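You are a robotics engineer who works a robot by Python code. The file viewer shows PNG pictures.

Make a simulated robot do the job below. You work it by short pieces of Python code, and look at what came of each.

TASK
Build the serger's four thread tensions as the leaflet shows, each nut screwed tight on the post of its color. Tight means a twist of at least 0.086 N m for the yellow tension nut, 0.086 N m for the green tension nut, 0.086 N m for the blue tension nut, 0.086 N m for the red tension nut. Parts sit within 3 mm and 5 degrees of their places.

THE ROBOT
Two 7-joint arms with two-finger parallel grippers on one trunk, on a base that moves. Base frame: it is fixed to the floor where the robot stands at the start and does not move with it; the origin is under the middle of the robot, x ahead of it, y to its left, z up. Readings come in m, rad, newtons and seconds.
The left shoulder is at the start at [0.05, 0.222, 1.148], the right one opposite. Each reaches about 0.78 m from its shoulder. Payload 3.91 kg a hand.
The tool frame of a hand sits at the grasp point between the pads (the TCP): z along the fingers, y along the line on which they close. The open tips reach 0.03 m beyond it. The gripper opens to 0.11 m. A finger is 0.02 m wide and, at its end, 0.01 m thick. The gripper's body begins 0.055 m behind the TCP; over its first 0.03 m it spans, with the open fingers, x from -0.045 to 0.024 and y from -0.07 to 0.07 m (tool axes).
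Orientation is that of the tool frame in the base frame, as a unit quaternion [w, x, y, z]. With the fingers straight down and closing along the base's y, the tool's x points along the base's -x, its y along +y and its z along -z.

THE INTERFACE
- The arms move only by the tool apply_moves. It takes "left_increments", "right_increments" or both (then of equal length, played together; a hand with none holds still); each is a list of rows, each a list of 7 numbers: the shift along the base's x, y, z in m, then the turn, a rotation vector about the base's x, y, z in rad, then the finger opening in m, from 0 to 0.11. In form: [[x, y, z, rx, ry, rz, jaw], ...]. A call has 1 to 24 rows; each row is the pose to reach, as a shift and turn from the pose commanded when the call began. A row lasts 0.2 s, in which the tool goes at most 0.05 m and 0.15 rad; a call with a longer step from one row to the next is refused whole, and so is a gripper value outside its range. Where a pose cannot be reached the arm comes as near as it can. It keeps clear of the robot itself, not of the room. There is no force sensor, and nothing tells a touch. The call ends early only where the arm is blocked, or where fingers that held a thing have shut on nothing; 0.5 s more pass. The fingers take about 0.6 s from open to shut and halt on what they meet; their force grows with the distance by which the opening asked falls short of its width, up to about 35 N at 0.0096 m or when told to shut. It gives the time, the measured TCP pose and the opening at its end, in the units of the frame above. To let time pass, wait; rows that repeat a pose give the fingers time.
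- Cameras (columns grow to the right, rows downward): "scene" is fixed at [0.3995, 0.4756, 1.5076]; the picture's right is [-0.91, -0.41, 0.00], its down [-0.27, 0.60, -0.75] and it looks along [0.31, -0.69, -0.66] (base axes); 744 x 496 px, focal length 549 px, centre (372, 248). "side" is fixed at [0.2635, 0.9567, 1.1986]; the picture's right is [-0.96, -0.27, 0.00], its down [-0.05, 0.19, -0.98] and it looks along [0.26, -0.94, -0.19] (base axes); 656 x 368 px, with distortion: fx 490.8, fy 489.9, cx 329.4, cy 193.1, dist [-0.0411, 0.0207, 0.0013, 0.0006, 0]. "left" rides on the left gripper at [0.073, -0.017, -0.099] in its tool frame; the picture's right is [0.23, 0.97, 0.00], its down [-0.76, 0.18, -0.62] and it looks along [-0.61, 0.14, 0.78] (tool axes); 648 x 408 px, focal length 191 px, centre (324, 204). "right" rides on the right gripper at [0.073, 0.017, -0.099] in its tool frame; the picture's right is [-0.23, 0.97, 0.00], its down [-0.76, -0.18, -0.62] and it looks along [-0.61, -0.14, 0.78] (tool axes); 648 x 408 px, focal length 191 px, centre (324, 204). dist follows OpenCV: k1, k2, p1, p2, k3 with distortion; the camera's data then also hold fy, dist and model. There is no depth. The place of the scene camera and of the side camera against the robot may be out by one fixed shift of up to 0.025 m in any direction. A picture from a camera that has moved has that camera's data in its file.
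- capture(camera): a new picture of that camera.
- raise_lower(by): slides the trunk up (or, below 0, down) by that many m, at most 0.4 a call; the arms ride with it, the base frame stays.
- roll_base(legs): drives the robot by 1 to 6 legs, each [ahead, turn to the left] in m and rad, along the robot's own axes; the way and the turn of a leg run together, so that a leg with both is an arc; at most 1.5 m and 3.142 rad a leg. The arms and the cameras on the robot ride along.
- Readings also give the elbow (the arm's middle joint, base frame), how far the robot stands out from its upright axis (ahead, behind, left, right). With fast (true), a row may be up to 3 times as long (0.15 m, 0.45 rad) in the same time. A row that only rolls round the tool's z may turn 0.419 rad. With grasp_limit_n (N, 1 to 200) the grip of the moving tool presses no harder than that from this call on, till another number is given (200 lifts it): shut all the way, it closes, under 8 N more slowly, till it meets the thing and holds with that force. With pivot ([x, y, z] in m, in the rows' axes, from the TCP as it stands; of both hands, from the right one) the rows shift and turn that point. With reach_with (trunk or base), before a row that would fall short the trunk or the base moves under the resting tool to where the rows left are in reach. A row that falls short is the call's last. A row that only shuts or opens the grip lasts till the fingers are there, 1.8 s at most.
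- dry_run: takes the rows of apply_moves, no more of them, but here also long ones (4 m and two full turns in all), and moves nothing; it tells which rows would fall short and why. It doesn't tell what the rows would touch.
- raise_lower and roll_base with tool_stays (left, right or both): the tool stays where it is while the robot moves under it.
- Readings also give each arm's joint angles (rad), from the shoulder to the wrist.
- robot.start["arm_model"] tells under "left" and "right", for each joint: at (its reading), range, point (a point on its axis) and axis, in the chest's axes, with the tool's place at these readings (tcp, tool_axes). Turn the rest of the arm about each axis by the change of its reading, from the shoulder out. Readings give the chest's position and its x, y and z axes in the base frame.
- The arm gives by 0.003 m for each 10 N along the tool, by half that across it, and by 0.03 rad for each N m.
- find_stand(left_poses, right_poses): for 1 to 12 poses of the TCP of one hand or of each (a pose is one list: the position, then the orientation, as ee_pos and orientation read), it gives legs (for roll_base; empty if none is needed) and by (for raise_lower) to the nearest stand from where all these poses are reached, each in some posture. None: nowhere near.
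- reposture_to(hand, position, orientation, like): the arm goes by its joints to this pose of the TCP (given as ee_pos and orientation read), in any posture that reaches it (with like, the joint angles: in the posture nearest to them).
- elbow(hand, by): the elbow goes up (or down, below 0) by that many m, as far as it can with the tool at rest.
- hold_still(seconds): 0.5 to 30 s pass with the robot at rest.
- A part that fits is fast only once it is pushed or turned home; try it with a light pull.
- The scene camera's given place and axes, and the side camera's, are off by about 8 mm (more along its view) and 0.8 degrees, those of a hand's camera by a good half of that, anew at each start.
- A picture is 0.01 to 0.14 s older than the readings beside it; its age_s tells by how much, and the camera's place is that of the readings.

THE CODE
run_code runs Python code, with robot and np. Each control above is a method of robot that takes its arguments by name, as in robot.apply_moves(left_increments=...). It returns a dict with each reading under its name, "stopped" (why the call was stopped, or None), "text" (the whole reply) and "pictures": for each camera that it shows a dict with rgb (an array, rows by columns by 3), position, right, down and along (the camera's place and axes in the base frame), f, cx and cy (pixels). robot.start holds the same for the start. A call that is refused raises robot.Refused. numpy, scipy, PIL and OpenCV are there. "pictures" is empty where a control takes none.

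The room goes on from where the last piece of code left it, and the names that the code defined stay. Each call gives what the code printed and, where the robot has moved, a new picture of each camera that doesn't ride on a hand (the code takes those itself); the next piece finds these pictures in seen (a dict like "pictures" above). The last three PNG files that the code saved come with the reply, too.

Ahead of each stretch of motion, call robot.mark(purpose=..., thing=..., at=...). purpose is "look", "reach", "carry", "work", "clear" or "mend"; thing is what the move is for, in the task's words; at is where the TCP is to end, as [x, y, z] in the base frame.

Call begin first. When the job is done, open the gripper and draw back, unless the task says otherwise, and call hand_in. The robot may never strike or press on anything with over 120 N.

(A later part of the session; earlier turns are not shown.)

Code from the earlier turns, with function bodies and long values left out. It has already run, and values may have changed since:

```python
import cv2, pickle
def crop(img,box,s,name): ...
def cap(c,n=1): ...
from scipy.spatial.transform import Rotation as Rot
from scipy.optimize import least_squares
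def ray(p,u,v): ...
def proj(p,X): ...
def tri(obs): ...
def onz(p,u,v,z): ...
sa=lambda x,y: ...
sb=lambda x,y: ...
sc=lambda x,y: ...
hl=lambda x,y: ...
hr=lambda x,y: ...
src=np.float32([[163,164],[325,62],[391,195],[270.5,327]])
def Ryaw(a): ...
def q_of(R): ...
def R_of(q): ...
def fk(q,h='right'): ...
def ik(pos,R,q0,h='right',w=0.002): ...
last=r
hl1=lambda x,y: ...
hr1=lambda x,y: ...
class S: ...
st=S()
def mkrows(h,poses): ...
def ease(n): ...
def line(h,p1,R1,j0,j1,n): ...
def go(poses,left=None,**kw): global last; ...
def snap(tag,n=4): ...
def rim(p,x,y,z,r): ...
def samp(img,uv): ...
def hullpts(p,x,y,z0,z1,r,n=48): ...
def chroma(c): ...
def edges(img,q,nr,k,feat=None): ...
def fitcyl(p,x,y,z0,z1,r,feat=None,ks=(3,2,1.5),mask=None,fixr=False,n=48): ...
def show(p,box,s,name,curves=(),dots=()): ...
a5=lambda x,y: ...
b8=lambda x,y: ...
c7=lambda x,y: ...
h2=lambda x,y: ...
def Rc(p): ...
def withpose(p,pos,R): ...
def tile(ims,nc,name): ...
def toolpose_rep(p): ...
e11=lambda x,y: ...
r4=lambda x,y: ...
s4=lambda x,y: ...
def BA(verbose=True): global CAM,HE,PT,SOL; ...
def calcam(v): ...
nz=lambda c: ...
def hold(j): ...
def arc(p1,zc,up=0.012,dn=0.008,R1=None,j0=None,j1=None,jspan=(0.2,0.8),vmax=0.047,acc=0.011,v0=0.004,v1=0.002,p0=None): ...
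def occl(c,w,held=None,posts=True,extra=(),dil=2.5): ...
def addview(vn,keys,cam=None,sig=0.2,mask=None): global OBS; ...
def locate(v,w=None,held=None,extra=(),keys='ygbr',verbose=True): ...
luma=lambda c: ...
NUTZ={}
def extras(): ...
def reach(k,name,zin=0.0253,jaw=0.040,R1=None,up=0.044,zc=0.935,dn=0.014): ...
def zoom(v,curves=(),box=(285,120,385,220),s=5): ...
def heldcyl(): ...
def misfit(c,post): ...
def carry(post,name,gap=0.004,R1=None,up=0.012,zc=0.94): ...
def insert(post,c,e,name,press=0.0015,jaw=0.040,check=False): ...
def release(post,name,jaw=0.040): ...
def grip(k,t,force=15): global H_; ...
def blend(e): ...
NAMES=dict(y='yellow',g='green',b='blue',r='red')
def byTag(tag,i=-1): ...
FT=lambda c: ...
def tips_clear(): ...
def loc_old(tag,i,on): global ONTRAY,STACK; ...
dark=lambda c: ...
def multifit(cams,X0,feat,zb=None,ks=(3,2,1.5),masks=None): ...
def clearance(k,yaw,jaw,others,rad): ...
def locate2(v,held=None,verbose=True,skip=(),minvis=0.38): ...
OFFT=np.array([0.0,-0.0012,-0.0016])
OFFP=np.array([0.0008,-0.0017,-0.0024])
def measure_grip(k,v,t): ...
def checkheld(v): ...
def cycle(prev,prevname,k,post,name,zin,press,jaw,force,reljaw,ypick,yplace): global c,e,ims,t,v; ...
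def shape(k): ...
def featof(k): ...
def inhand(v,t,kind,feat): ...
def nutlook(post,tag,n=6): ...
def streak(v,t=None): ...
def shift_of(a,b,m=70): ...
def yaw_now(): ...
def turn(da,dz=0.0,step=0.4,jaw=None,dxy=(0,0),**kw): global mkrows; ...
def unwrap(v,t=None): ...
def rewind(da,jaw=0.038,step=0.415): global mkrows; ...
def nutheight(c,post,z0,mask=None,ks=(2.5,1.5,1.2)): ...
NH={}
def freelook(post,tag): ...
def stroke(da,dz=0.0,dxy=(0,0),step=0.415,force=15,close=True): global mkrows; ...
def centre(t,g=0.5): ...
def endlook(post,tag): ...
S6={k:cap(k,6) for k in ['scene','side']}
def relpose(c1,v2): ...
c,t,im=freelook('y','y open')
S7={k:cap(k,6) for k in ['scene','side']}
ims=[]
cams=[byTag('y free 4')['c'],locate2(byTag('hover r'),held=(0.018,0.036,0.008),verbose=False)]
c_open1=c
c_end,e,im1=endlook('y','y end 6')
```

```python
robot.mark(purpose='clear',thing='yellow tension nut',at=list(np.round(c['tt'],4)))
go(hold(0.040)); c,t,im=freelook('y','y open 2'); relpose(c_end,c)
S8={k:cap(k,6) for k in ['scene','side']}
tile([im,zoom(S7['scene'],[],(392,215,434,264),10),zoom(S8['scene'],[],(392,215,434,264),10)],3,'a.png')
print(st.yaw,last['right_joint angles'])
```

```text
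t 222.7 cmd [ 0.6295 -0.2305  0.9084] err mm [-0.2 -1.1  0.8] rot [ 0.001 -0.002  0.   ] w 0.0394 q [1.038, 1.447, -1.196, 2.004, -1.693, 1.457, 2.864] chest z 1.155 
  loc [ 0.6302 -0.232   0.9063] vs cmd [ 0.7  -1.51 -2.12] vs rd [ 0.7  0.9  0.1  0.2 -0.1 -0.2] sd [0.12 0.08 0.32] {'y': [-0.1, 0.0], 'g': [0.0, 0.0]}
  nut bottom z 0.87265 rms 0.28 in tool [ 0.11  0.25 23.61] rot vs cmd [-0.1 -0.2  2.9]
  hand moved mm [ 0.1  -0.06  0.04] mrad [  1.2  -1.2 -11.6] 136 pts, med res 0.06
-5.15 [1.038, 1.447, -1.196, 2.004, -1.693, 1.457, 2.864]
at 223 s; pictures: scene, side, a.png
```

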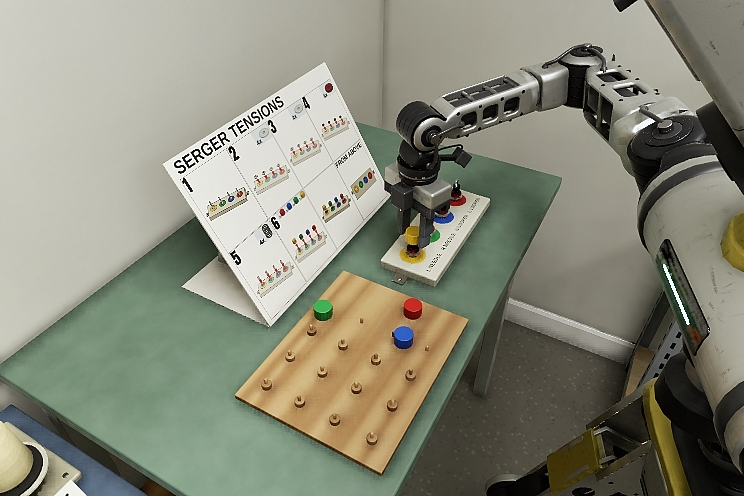

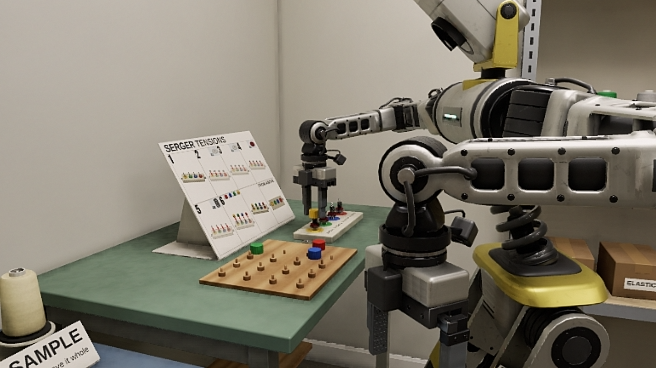

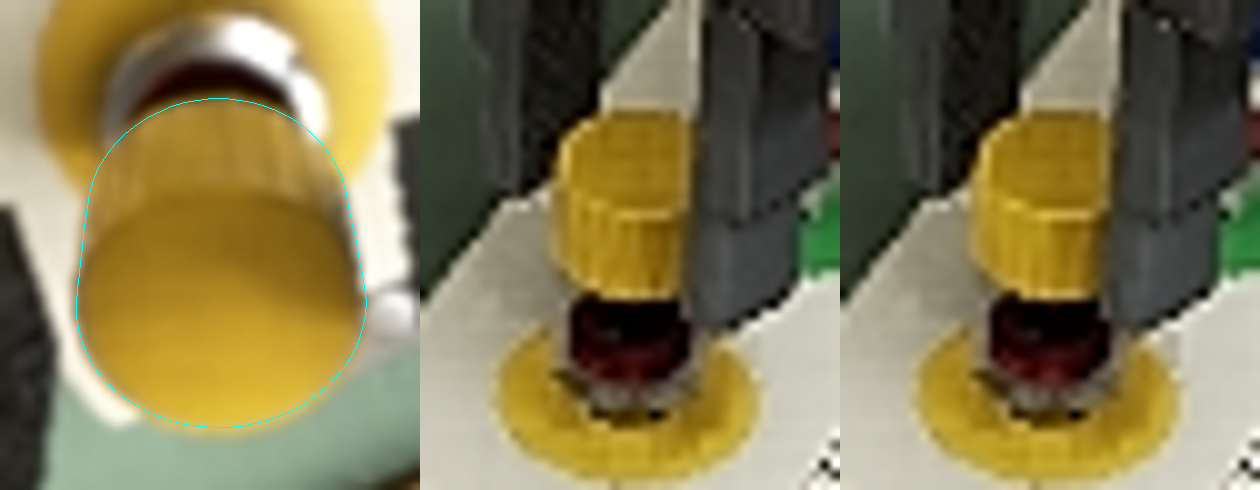

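```python
NUTZ['y']=0.8935
for a,b in zip(src,[(158,143),(250,131),(295,217),(219,260)]): print(tri([(CAM['scene'],*a),(CAM['side'],*b)])[0])
def go2(poses,**kw):
    global mkrows
    p=st.p['right'].copy(); inc=[[*(np.array(q)-p),0,0,y-st.yaw,float(j)] for q,y,j in poses]
    old=mkrows; mkrows=lambda h,ps:inc
    try: r=go([(q,Ryaw(y),j) for q,y,j in poses],**kw)
    finally: mkrows=old
    st.yaw=poses[-1][1]; return r
def arc2(p1,zc,up,dn,yaw1,j1,wmax=0.33,vmax=0.045,acc=0.010,v0=0.005,v1=0.002):
    p0=st.p['right']; p1=np.array(p1,float); j0=st.j
    a=p0+[0,0,up]; b=p1+[0,0,dn]; zc=max(zc,a[2]+1e-3,b[2]+1e-3); A=np.r_[a[:2],zc]; B=np.r_[b[:2],zc]; L=np.linalg.norm(B-A); u=(B-A)/L
    ka=min(0.55*L,max(0.04,2.0*(zc-a[2]))); kb=min(0.45*L,max(0.03,2.0*(zc-b[2])))
    t=np.linspace(0,1,60)[:,None]; bez=lambda x,y,z:(1-t)**2*x+2*t*(1-t)*y+t*t*z
    pts=np.vstack([p0+(a-p0)*t,bez(a,A,A+u*ka),bez(B-u*kb,B,b),b+(p1-b)*t])
    s=np.r_[0,np.cumsum(np.linalg.norm(np.diff(pts,axis=0),axis=1))]; dy=yaw1-st.yaw
    for n in range(3,25):
        i=np.arange(n); vv=np.minimum(np.minimum(v0+acc*np.maximum(i-0.4,0),v1+acc*np.maximum(n-1-i-0.55,0)),vmax)
        if vv.sum()<s[-1]: continue
        lo,hi=0,vmax
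        for _ in range(30):
            m=(lo+hi)/2
            if np.minimum(vv,m).sum()>s[-1]: hi=m
            else: lo=m
        vv=np.minimum(vv,hi); ss=np.cumsum(vv)*s[-1]/vv.sum()
        i0=np.searchsorted(ss,up*0.7); i1=min(np.searchsorted(ss,s[-1]-dn)-1,n-1); fr=np.clip((i-i0+1)/max(i1-i0+1,1),0,1); fr=0.5*fr+0.5*fr*fr*(3-2*fr)
        if np.diff(np.r_[0,fr]).max()*abs(dy)<wmax: break
    P=np.c_[[np.interp(ss,s,pts[:,k]) for k in range(3)]].T
    return [(P[k],st.yaw+dy*fr[k],j0+(j1-j0)*fr[k]) for k in range(n)]
def run2(ps):
    f=np.abs(np.diff([st.yaw]+[p[1] for p in ps])).max()>0.149
    return go2(ps,fast=True) if f else go2(ps)
def reachnut(k,yaw):
    tg=PT[k]+[0,0,0.0256]
    robot.mark(purpose='reach',thing=NAMES[k[1]]+' tension nut',at=list(np.round(tg,4)))
    ps=arc2(tg-OFFT,0.944,0.026,0.024,yaw,0.040)
    p=st.p['right']; d=robot.dry_run(right_increments=[[*(q-p),0,0,y-st.yaw,float(j)] for q,y,j in ps])['text']; print(len(ps),d); assert d.startswith('every row')
    run2(ps)
    v=snap('at '+k,6); c=locate2(v); t=c['Rt'].inv().apply(PT[k]-c['tt']); f=inhand(v,t,'n',None); print('  part in tool',np.round(t*1000,2),np.round(f['X']*1000,2))
    return v,c,t
OFFT=np.array([-0.0002,-0.0013,-0.0016])
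v,c,t=reachnut('ng',-1.85)
show(c,(0,0,648,330),2.4,'b.png',c['Q'])
```

```text
[ 0.9302 -0.0024  1.0837]
[ 0.8947 -0.422   1.0823]
[ 0.7472 -0.4084  0.8236]
[0.7821 0.0108 0.8222]
18 every row is in reach
t 226.6 cmd [ 0.7138 -0.0426  0.8656] err mm [-0.6 -1.7 -1.1] rot [-0.001  0.004  0.001] w 0.0394 q [1.218, 0.744, -1.377, 1.515, -1.824, 1.511, -0.236] chest z 1.1549 
  loc [ 0.7137 -0.0436  0.8643] vs cmd [-0.11 -1.04 -1.32] vs rd [ 0.1  0.2 -0.1  0.  -0.  -0.1] sd [0.35 0.33 0.44] {'nb': [-0.1, -0.1], 'ng': [0.1, -0.1]}
  part in tool [-0.23 -0.02 25.88] [-0.28  0.08 25.88]
at 227 s; pictures: scene, side, b.png
```

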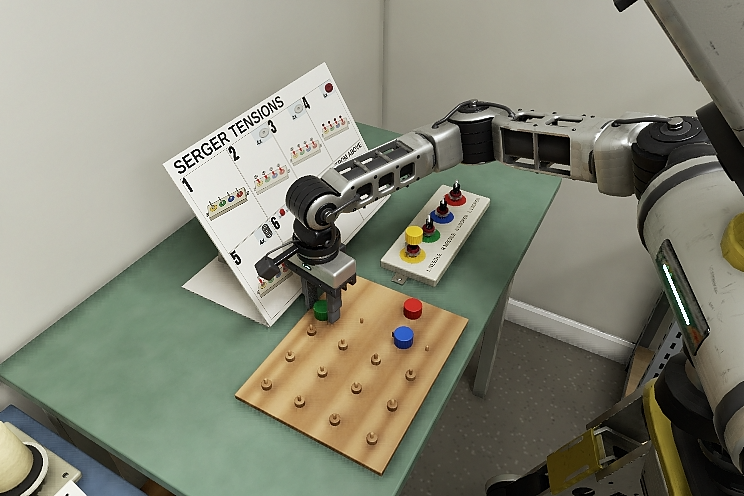

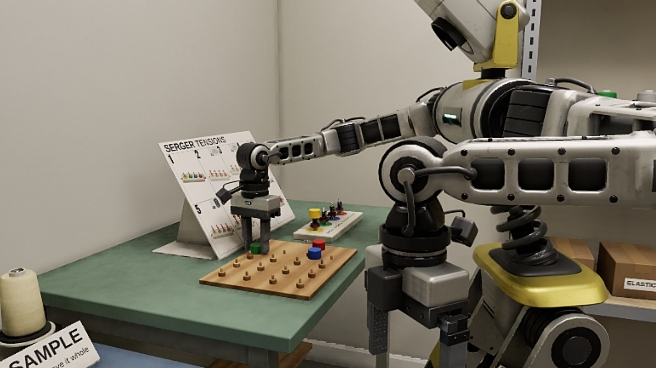

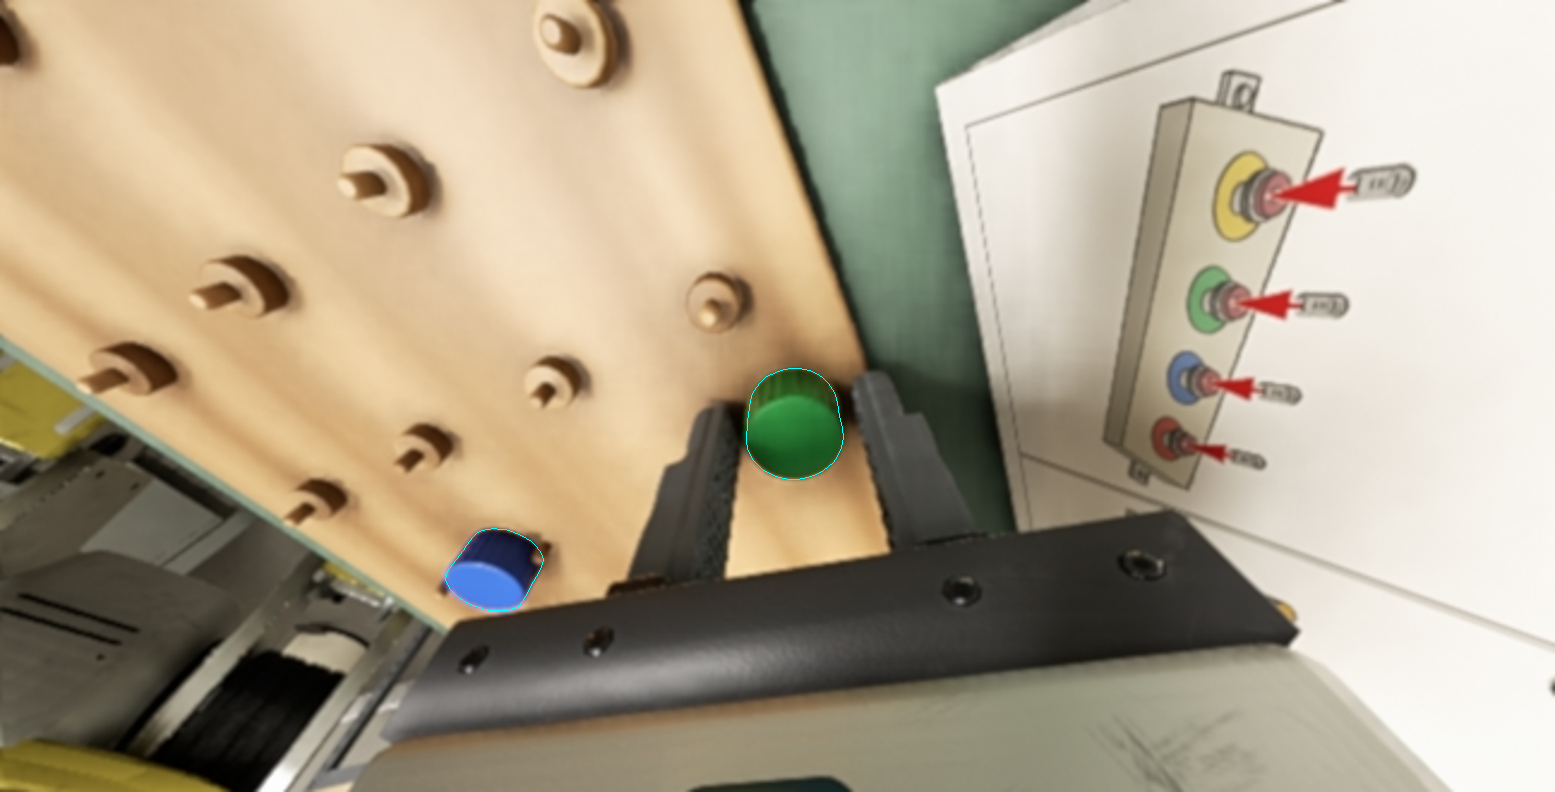

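```python
def carrynut(post,yaw):
    R=Ryaw(yaw); tg=PT['t'+post]+[0,0,0.004]-R.apply(H_['t']+[0,0,H_['half']])
    robot.mark(purpose='carry',thing='%s tension nut to the %s post'%(NAMES[post],NAMES[post]),at=list(np.round(tg-[0,0,0.0104],4)))
    run2(arc2(tg-OFFP,0.952,0.024,0.008,yaw,0.0,wmax=0.27))
    v=snap('hover nut '+post,6); c=locate2(v,held=heldcyl()); f=inhand(c,H_['t'],'n',None); print('  in hand',np.round(f['X']*1000,2))
    assert abs(f['X'][0]-H_['t'][0])<0.001
    H_['t'][0]=(H_['t'][0]+f['X'][0])/2; e=misfit(c,post); print('  misfit mm',np.round(e*1000,2))
    return c,e,zoom(c,[H_['q'],rim(c,*PT['t'+post],0.0025)])
ims=[grip('ng',t,15)]
c,e,im=carrynut('g',0.33); ims.append(im)
z,q,rms=nutheight(c,'y',0.8833); print('yellow bottom',z-0.01,rms)
tile(ims,3,'a.png'); show(c,(0,0,648,330),2.4,'b.png',c['Q']+[q])
```

```text
t 227.7 cmd [ 0.7138 -0.0426  0.8656] err mm [-0.7 -1.7 -1.2] rot [-0.001  0.004  0.001] w 0.0294 q [1.218, 0.744, -1.377, 1.515, -1.824, 1.511, -0.236] chest z 1.1549 
  loc [ 0.7135 -0.0436  0.8642] vs cmd [-0.3  -1.02 -1.45] vs rd [ 0.   0.1 -0.1  0.  -0.  -0.1] sd [0.52 0.42 0.47] {'nb': [-0.1, -0.1]}
  tray place in tool [-0.19  0.16 25.76] in hand [-0.31  0.24 25.76] 14.8 0.21
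t 231.0 cmd [ 0.6234 -0.2961  0.9263] err mm [-1.5 -0.5 -0.4] rot [-0.002  0.002 -0.005] w 0.0293 q [1.176, 1.625, -1.323, 1.969, -1.609, 1.431, -2.817] chest z 1.1549 
  loc [ 0.6229 -0.2972  0.9244] vs cmd [-0.47 -1.12 -1.89] vs rd [ 0.6 -0.9  1.2 -0.4 -0.1 -0.1] sd [0.12 0.13 0.16] {'y': [-0.0, -0.1], 'g': [-0.0, 0.1], 'b': [0.0, 0.0], 'r': [-0.1, -0.0], 'nb': [-0.0, 0.2], 'nr': [0.1, 0.1]}
  in hand [-0.05 -0.   25.76]
  misfit mm [ 1.48 -0.49 -4.51]
yellow bottom 0.8737153962026027 0.32357450273603094
at 231 s; pictures: scene, side, a.png, b.png
```

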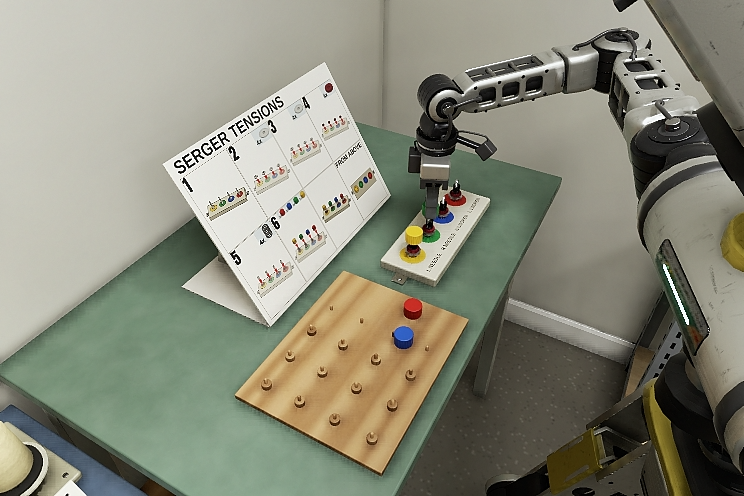

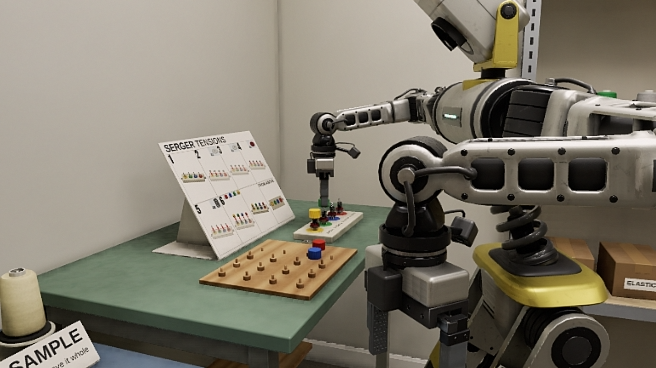

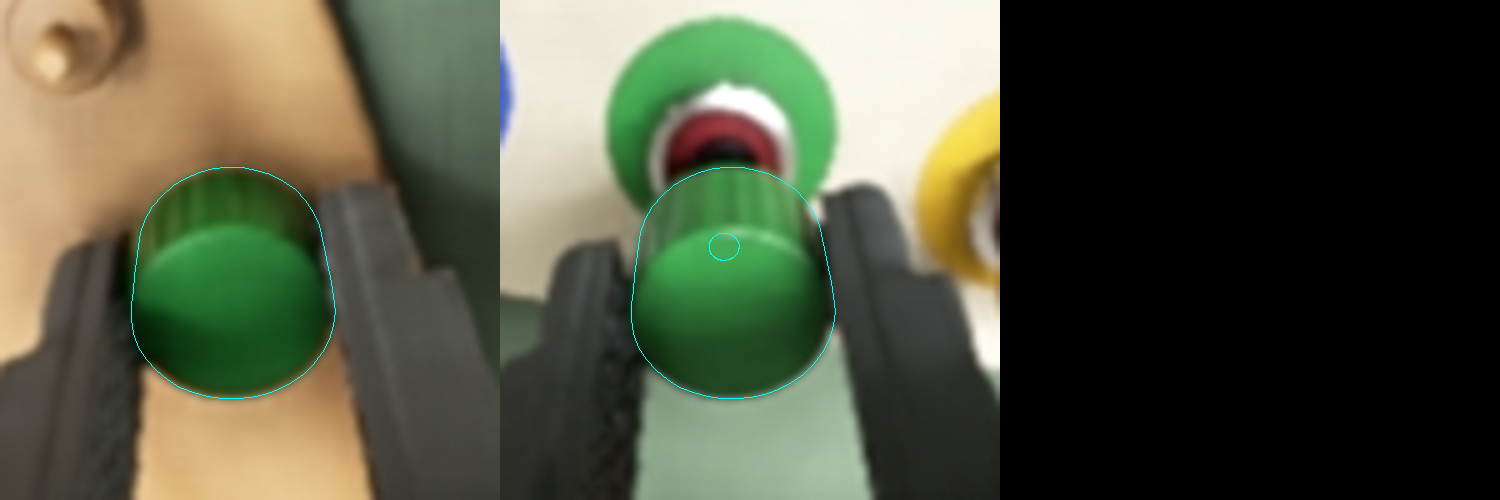

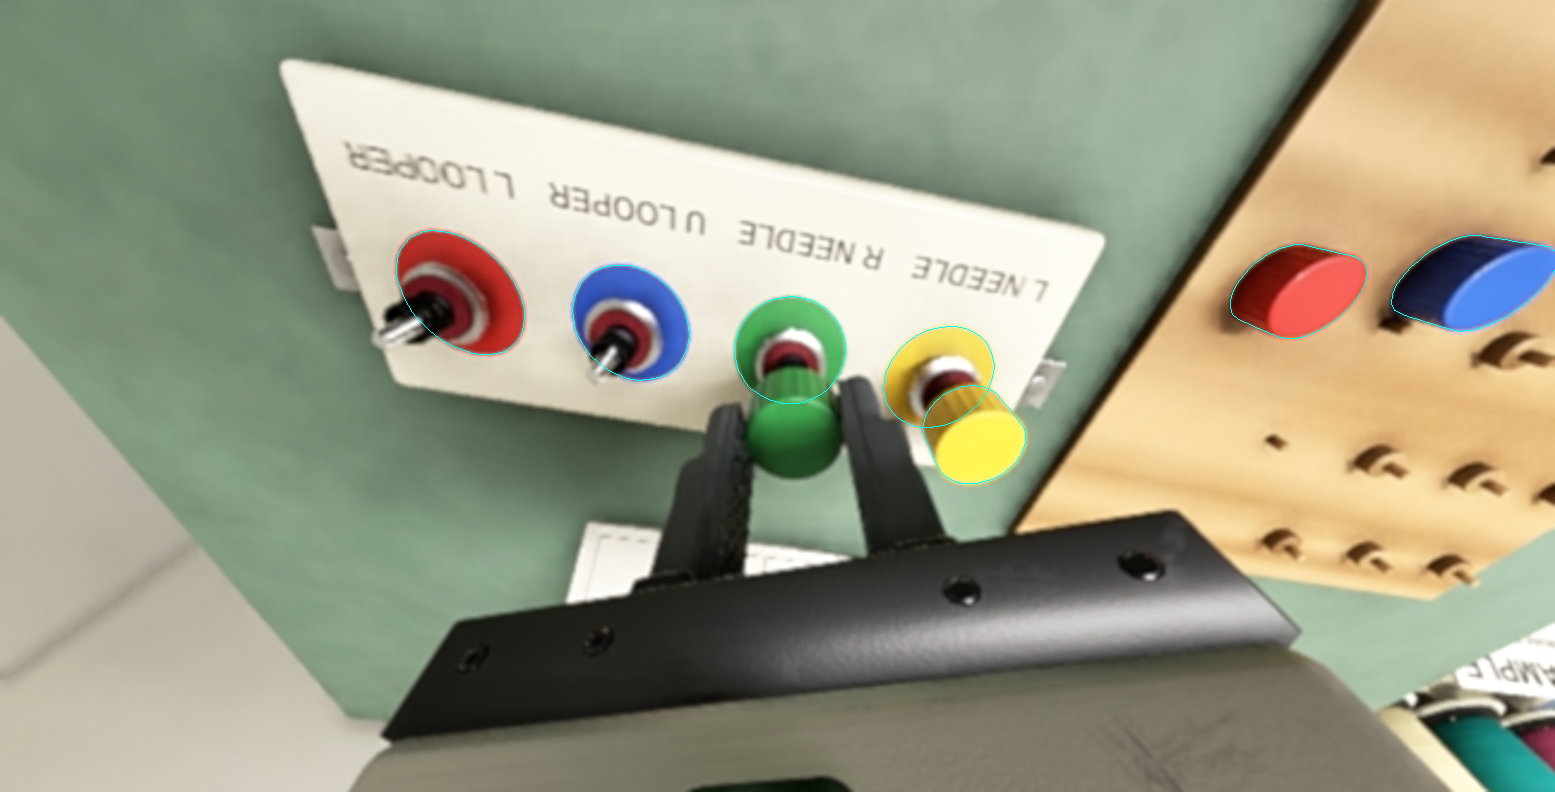

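```python
def setnut(post,e,dxy):
    p=st.p['right']+[dxy[0],dxy[1],0]; g=-e[2]
    go2([(p-[0,0,d],st.yaw,0.0) for d in (0.2*g,0.65*g,g+0.001,g+0.004,g+0.007,g+0.0084)])
    c,e=nutlook(post,'set '+post); z,q,rms=nutheight(c,post,0.8877); print('  nut bottom',z-0.01); NH[post]=z
    return c,e,zoom(c,[q])
c,e,im=setnut('g',e,(0.001,-0.0004)); tile([im],1,'a.png')
```

```text
t 232.4 cmd [ 0.6244 -0.2965  0.9133] err mm [-0.5 -0.1  1.6] rot [-0.002  0.002 -0.003] w 0.0293 q [1.155, 1.616, -1.339, 1.955, -1.623, 1.398, -2.819] chest z 1.155 
  loc [ 0.6242 -0.2979  0.9135] vs cmd [-0.14 -1.37  0.18] vs rd [-0.   0.7 -0.6  0.6  0.1 -0.1] sd [0.11 0.13 0.16] {'y': [-0.1, 0.0], 'g': [0.0, 0.1], 'b': [0.1, -0.0], 'r': [0.0, -0.0], 'nb': [0.3, -0.3], 'nr': [0.3, -0.2]}
  misfit mm [0.13 0.19 6.32] in hand [ 0.2  -0.05 25.76] rot vs cmd mrad [-2.1  1.8 -0.7]
  nut bottom 0.8769219445733527
at 232 s; pictures: scene, side, a.png
```

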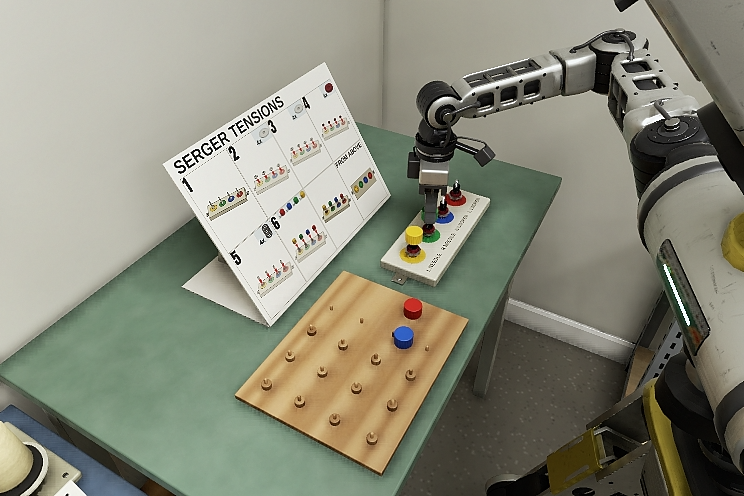

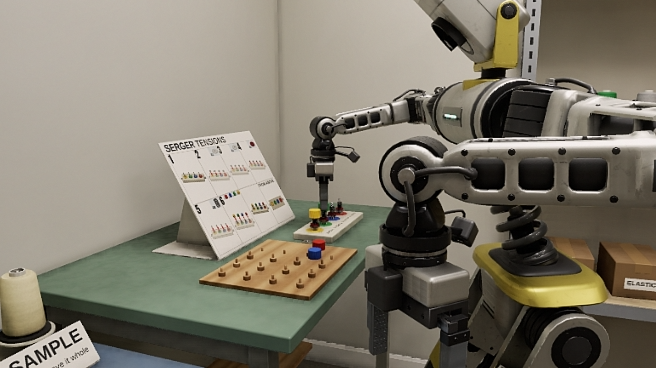

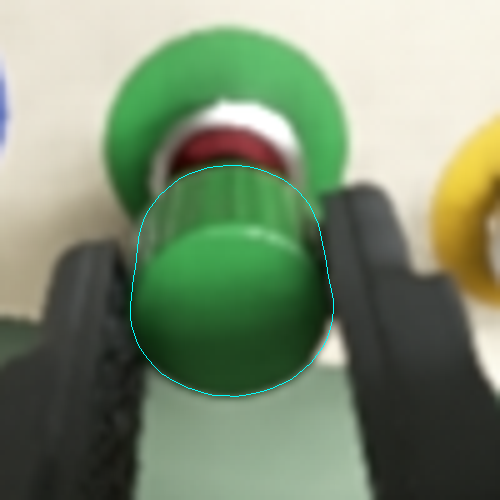

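```python
def rundown(post,n=4,A=5.7):
    global ims,c,t,e
    robot.mark(purpose='work',thing=NAMES[post]+' tension nut',at=[*np.round(PT[post][:2],4),0.908])
    ims=[]
    for i in range(1,n+1):
        z0=NH[post]
        if i==1: r=stroke(-A,dz=0.0,close=False)
        else: r=stroke(-A,dz=-0.0009,dxy=centre(t,0.3))
        assert not r['stopped']
        c,e,im=endlook(post,'%s end %d'%(post,i))
        lag=(c['Rt']*st.R['right'].inv()).as_rotvec()[2]
        if i==n or lag>0.007: ims.append(im); break
        r=rewind(A); assert not r['stopped']
        c,t,im=freelook(post,'%s free %d'%(post,i)); ims.append(im); H_['t']=np.array([t[0],0,t[2]])
        print('== stroke',i,'advance mm',round((z0-NH[post])*1000,2))
        if not 0.0003<z0-NH[post]<0.0016: break
    tile(ims,4,'a.png')
rundown('g')
```

```text
t 236.0 cmd [ 0.6244 -0.2965  0.9133] err mm [-0.7 -1.5  1.3] rot [-0.003  0.001 -0.009] w 0.0293 q [0.948, 1.618, -1.141, 1.955, -1.618, 1.384, 2.887] chest z 1.1549 
  loc [ 0.6242 -0.2979  0.9136] vs cmd [-0.19 -1.41  0.21] vs rd [ 0.7  0.7  0.4 -0.2 -0.1 -0.1] sd [0.14 0.12 0.27] {'g': [-0.2, -0.3], 'b': [0.1, 0.1], 'r': [-0.1, -0.1]}
  misfit mm [0.23 0.19 6.3 ] in hand [ 0.19  0.05 25.76] rot vs cmd mrad [-3.3  1.5 -6.3]
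  END nut bottom z 0.87672 rms 0.15
t 239.8 cmd [ 0.6244 -0.2965  0.9133] err mm [ 1.3 -1.2 -0.6] rot [ 0.002 -0.002  0.004] w 0.0383 q [0.771, 1.623, -0.976, 1.953, -1.613, 1.367, -2.826] chest z 1.1549 
  loc [ 0.6252 -0.2983  0.911 ] vs cmd [ 0.88 -1.75 -2.3 ] vs rd [ 0.   1.6 -0.3  0.9  0.  -1.4] sd [0.11 0.13 0.15] {'y': [-0.1, 0.1], 'g': [0.0, 0.1], 'b': [0.1, -0.0], 'r': [0.0, -0.1], 'nb': [0.1, -0.0], 'nr': [0.2, 0.1]}
  nut bottom z 0.87603 rms 0.28 in tool [ 0.54  0.78 25.01] rot vs cmd [-0.3  0.7  3.5]
== stroke 1 advance mm 0.89
t 244.1 cmd [ 0.6241 -0.2963  0.9124] err mm [-0.3 -2.  -1.5] rot [ 0.001 -0.002 -0.004] w 0.0291 q [0.649, 1.627, -0.864, 1.953, -1.607, 1.354, 2.883] chest z 1.1549 
  loc [ 0.6248 -0.2974  0.9109] vs cmd [ 0.64 -1.04 -1.57] vs rd [ 0.2  1.   0.6 -0.2 -0.  -0.3] sd [0.14 0.11 0.27] {'g': [-0.2, -0.2], 'b': [0.1, 0.1], 'r': [-0.1, -0.1]}
  misfit mm [0.03 0.04 8.24] in hand [ 0.46  0.01 25.01] rot vs cmd mrad [ 1.9  0.3 -2.1]
  END nut bottom z 0.87575 rms 0.21
t 247.9 cmd [ 0.6241 -0.2963  0.9124] err mm [ 0.1 -1.8 -1.2] rot [ 0.002 -0.002  0.002] w 0.0379 q [0.541, 1.632, -0.761, 1.953, -1.602, 1.347, -2.82] chest z 1.1549 
  loc [ 0.6252 -0.2974  0.9102] vs cmd [ 1.07 -1.08 -2.27] vs rd [ 0.7  0.7  0.3 -0.3 -0.2 -1.1] sd [0.11 0.13 0.16] {'y': [-0.0, 0.0], 'g': [0.2, 0.1], 'b': [0.1, 0.0], 'r': [-0.1, -0.1], 'nb': [-0.6, -0.0], 'nr': [-0.2, 0.1]}
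  nut bottom z 0.87503 rms 0.39 in tool [ 0.82 -0.12 25.14] rot vs cmd [3.8 0.3 3.3]
== stroke 2 advance mm 1.0
t 252.0 cmd [ 0.6239 -0.2964  0.9115] err mm [-0.9 -1.3 -1. ] rot [ 0.003 -0.001 -0.005] w 0.0287 q [0.527, 1.637, -0.749, 1.955, -1.599, 1.34, 2.883] chest z 1.1543 
  loc [ 0.6249 -0.2971  0.9097] vs cmd [ 0.99 -0.7  -1.81] vs rd [ 0.8 -0.2  1.2 -0.4 -0.1 -0.6] sd [0.14 0.11 0.27] {'g': [-0.2, -0.1], 'b': [0.0, 0.1], 'r': [-0.0, -0.2]}
  misfit mm [ 0.04 -0.01  9.5 ] in hand [ 0.69 -0.02 25.14] rot vs cmd mrad [ 3.2 -0.6 -2.3]
  END nut bottom z 0.87463 rms 0.15
t 255.9 cmd [ 0.6239 -0.2964  0.9115] err mm [-0.  -1.7 -0.2] rot [ 0.002 -0.002  0.002] w 0.0379 q [0.443, 1.648, -0.674, 1.957, -1.593, 1.328, -2.824] chest z 1.1543 
  loc [ 0.6246 -0.2979  0.9092] vs cmd [ 0.72 -1.48 -2.38] vs rd [-0.1  0.6 -0.   0.3  0.1 -0.4] sd [0.11 0.12 0.15] {'y': [-0.1, 0.0], 'g': [0.0, 0.1], 'b': [0.1, -0.0], 'r': [-0.0, -0.1], 'nb': [0.1, -0.2], 'nr': [0.1, -0.0]}
  nut bottom z 0.87441 rms 0.32 in tool [ 0.1   0.22 24.75] rot vs cmd [2.5 0.2 4.1]
== stroke 3 advance mm 0.62
t 260.1 cmd [ 0.6239 -0.2964  0.9106] err mm [ 0.5 -1.7 -1.4] rot [-0.001  0.002 -0.005] w 0.0289 q [0.496, 1.635, -0.719, 1.955, -1.602, 1.347, 2.887] chest z 1.1536 
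  loc [ 0.6242 -0.2977  0.9093] vs cmd [ 0.34 -1.22 -1.3 ] vs rd [ 1.   0.7  0.7  0.1 -0.1 -1.6] sd [0.15 0.11 0.24] {'g': [-0.2, 0.1], 'b': [0.1, 0.1], 'r': [0.0, -0.2]}
  misfit mm [0.36 0.14 9.5 ] in hand [ 0.02 -0.01 24.75] rot vs cmd mrad [-2.5  2.3 -4.8]
  END nut bottom z 0.87411 rms 0.2
at 260 s; pictures: scene, side, a.png
```

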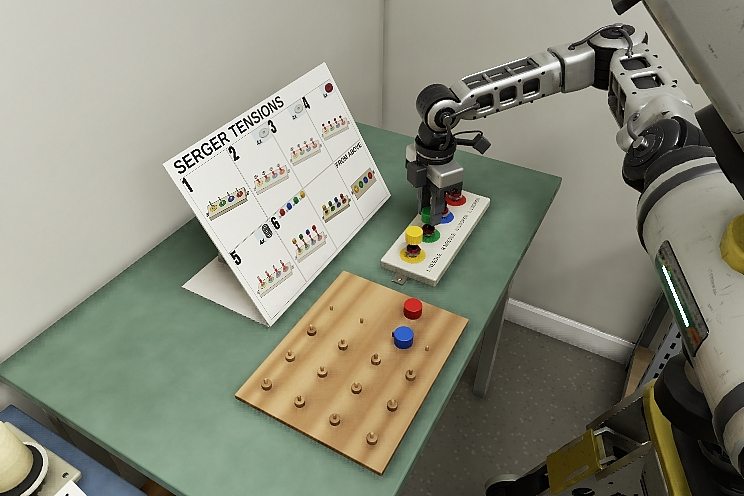

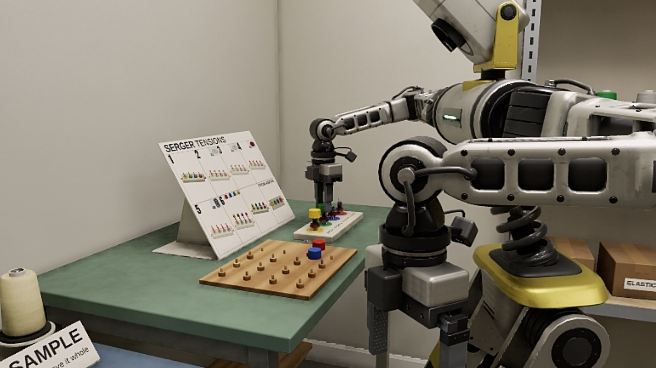

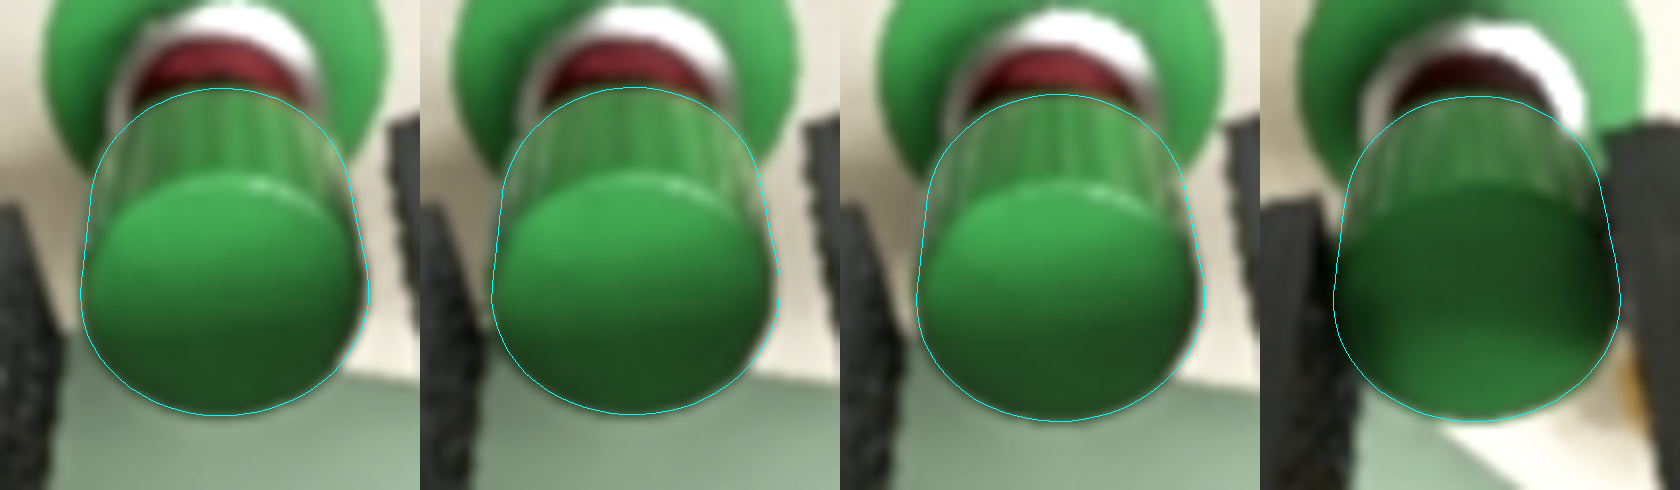

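```python
def snug(post,A=2.85,first=True):
    global c,t,e,c_end,ims
    if first:
        z0=NH[post]; rewind(5.7); c,t,im=freelook(post,post+' free last'); H_['t']=np.array([t[0],0,t[2]]); ims=[im]; print('== advance mm',round((z0-NH[post])*1000,2))
        stroke(-A,dz=-0.0004,dxy=centre(t,0.3),force=28,step=0.36)
    else: stroke(-A,dz=-0.0002,force=28,step=0.36,close=False)
    c_end,e,im=endlook(post,post+' snug'); ims.append(im); tile(ims,4,'a.png')
    lag=(c_end['Rt']*st.R['right'].inv()).as_rotvec()[2]; print('== lag mrad',round(lag*1000,1)); return lag
snug('g')
```

```text
t 264.0 cmd [ 0.6239 -0.2964  0.9106] err mm [-1.2 -0.1 -0.1] rot [-0.     0.002  0.006] w 0.0376 q [0.421, 1.644, -0.651, 1.957, -1.593, 1.333, -2.822] chest z 1.1536 
  loc [ 0.6239 -0.2968  0.9082] vs cmd [ 0.01 -0.39 -2.4 ] vs rd [ 1.   0.1  0.   1.1 -0.1 -1.3] sd [0.11 0.12 0.15] {'y': [-0.2, 0.0], 'g': [-0.0, 0.3], 'b': [0.0, -0.1], 'r': [0.1, -0.1], 'nb': [0.4, -0.0], 'nr': [0.3, 0.1]}
  nut bottom z 0.87335 rms 0.22 in tool [-0.28 -1.   24.89] rot vs cmd [-0.3  2.1  6.5]
== advance mm 1.07
t 266.7 cmd [ 0.6241 -0.2967  0.9102] err mm [-0.2 -1.8 -0.8] rot [0.    0.    0.002] w 0.0291 q [0.396, 1.648, -0.632, 1.957, -1.595, 1.326, 0.028] chest z 1.1536 
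  loc [ 0.6245 -0.2977  0.9078] vs cmd [ 0.45 -1.02 -2.41] vs rd [-0.7 -0.1  0.1  1.4  0.2 -0.4] sd [0.14 0.13 0.22] {'y': [0.1, -0.2], 'g': [0.1, 0.3], 'r': [-0.2, -0.2], 'nr': [-0.7, 0.4]}
  misfit mm [ 0.06  0.16 11.16] in hand [-0.17 -0.03 24.89] rot vs cmd mrad [ 0.9 -2.6  5.5]
  END nut bottom z 0.87296 rms 0.16
== lag mrad 5.5
at 267 s; pictures: scene, side, a.png
```

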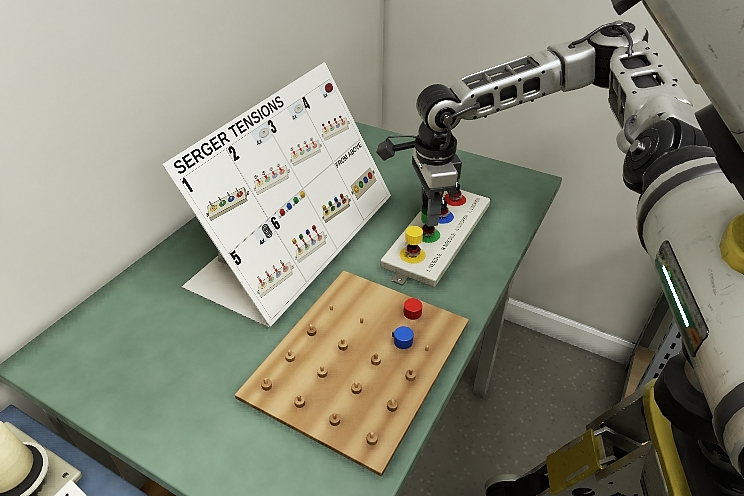

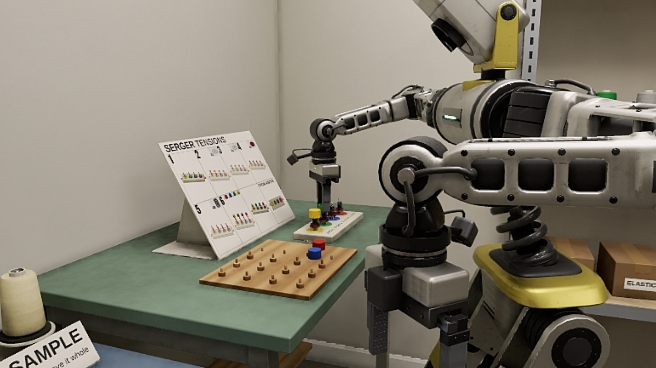

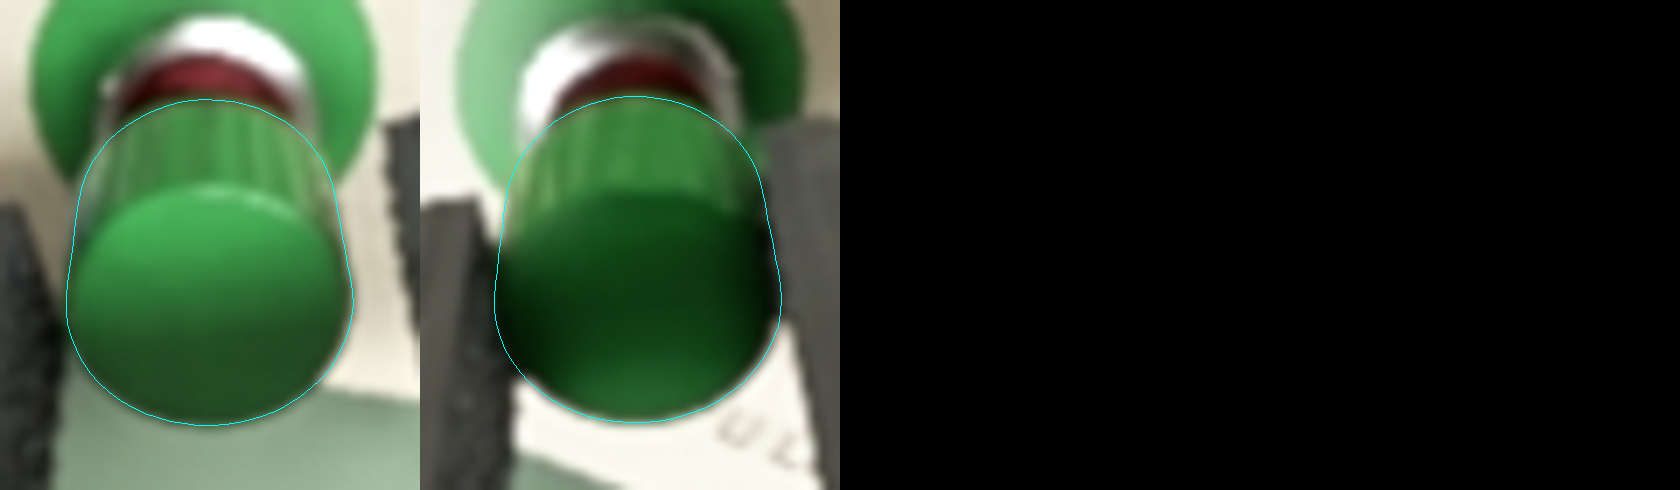

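```python
snug('g',1.4,first=False)
```

```text
t 268.0 cmd [ 0.6241 -0.2967  0.91  ] err mm [-0.6 -1.6 -0.6] rot [0.001 0.002 0.01 ] w 0.0287 q [0.387, 1.648, -0.623, 1.957, -1.592, 1.326, 1.422] chest z 1.1536 
  loc [ 0.6244 -0.2974  0.908 ] vs cmd [ 0.37 -0.66 -2.08] vs rd [ 0.4 -0.4 -0.7 -0.1 -0.1 -0. ] sd [0.16 0.09 0.45] {'g': [0.1, -0.2], 'b': [-0.0, 0.0]}
  misfit mm [ 0.19 -0.51 11.03] in hand [ 0.08  0.04 24.89] rot vs cmd mrad [-0.4 -0.2 12.7]
  END nut bottom z 0.87307 rms 0.22
== lag mrad 12.7
at 268 s; pictures: scene, side, a.png
```

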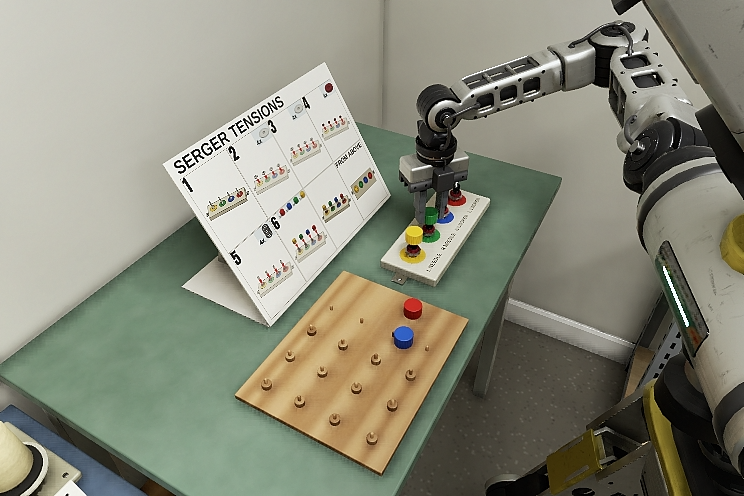

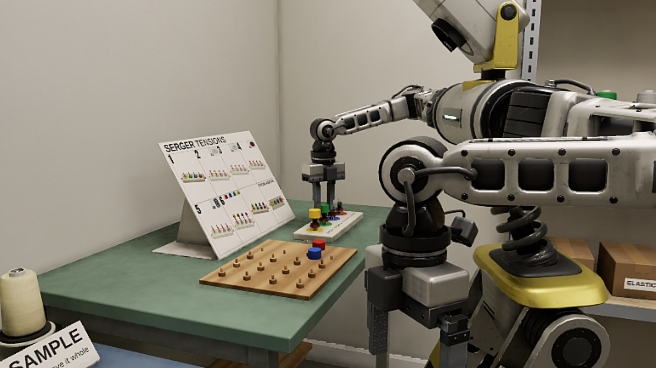

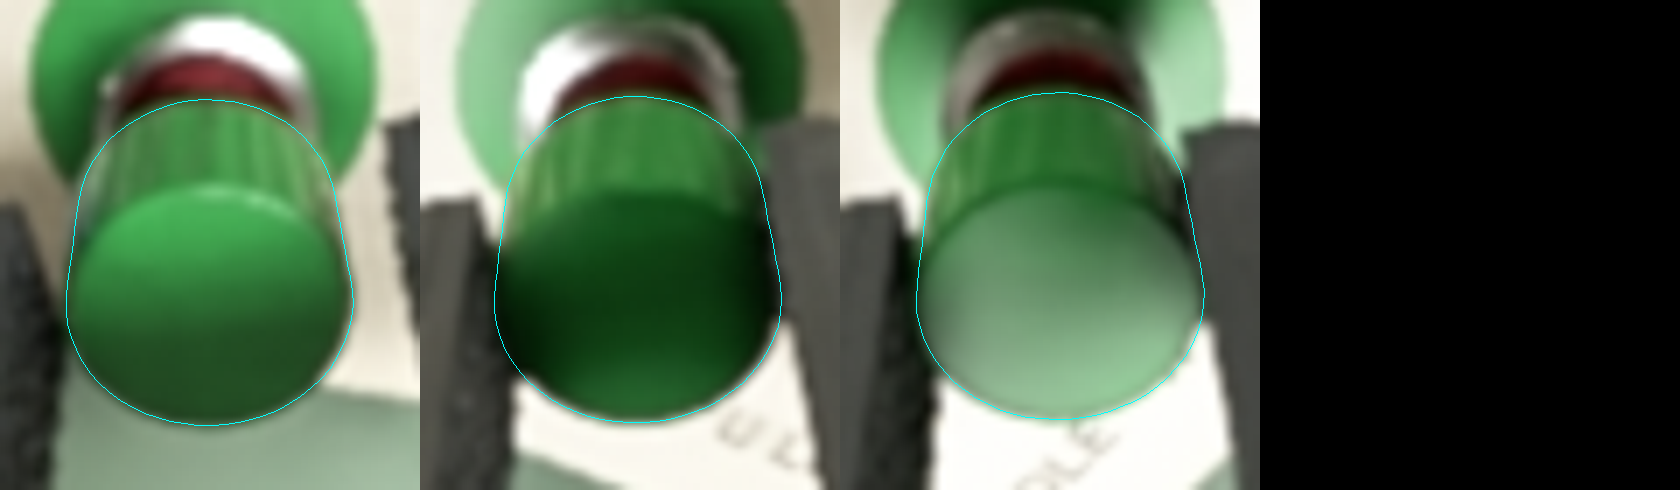

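```python
def letgo(post):
    global c,t
    robot.mark(purpose='clear',thing=NAMES[post]+' tension nut',at=list(np.round(c_end['tt'],4)))
    go(hold(0.040)); c,t,im=freelook(post,post+' open'); x=relpose(c_end,c); print('== twist about',round(-x[5]/0.03,2),'N m'); NUTZ[post]=0.8935
    return -x[5]/0.03
tw=letgo('g'); assert tw>0.17
v,c,t=reachnut('nb',-0.35); print(last['right_elbow'])
show(c,(0,0,648,330),2.4,'b.png',c['Q'])
```

```text
t 268.5 cmd [ 0.6241 -0.2967  0.91  ] err mm [-0.6 -1.7 -0.6] rot [-0.002  0.001  0.001] w 0.0397 q [0.387, 1.649, -0.623, 1.957, -1.592, 1.325, 1.431] chest z 1.1536 
  loc [ 0.6244 -0.2976  0.9082] vs cmd [ 0.33 -0.91 -1.86] vs rd [-0.4  1.  -0.6  0.1  0.1 -0.2] sd [0.17 0.1  0.47] {'g': [0.1, -0.3], 'b': [-0.0, 0.0]}
  nut bottom z 0.87353 rms 0.28 in tool [ 0.07  0.06 24.65] rot vs cmd [ 0.6 -1.3  2.3]
  hand moved mm [-0.07 -0.13 -0.02] mrad [ -0.2  -0.6 -10.5] 190 pts, med res 0.07
== twist about 0.35 N m
19 every row is in reach
t 272.7 cmd [ 0.5728 -0.043   0.8656] err mm [-2.  -0.8 -0.7] rot [-0.001  0.004  0.   ] w 0.0397 q [0.899, 0.862, -1.147, 2.107, -1.988, 1.686, -1.36] chest z 1.1537 
  loc [ 0.5719 -0.0435  0.8632] vs cmd [-0.81 -0.51 -2.42] vs rd [ 1.1  0.   0.4  0.  -0.1  0. ] sd [0.49 0.37 0.61] {'nb': [0.3, 0.5]}
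  part in tool [-0.94 -0.48 24.78] [-0.44 -0.71 24.78]
[0.5126, -0.325, 1.0291]
at 273 s; pictures: scene, side, b.png
```

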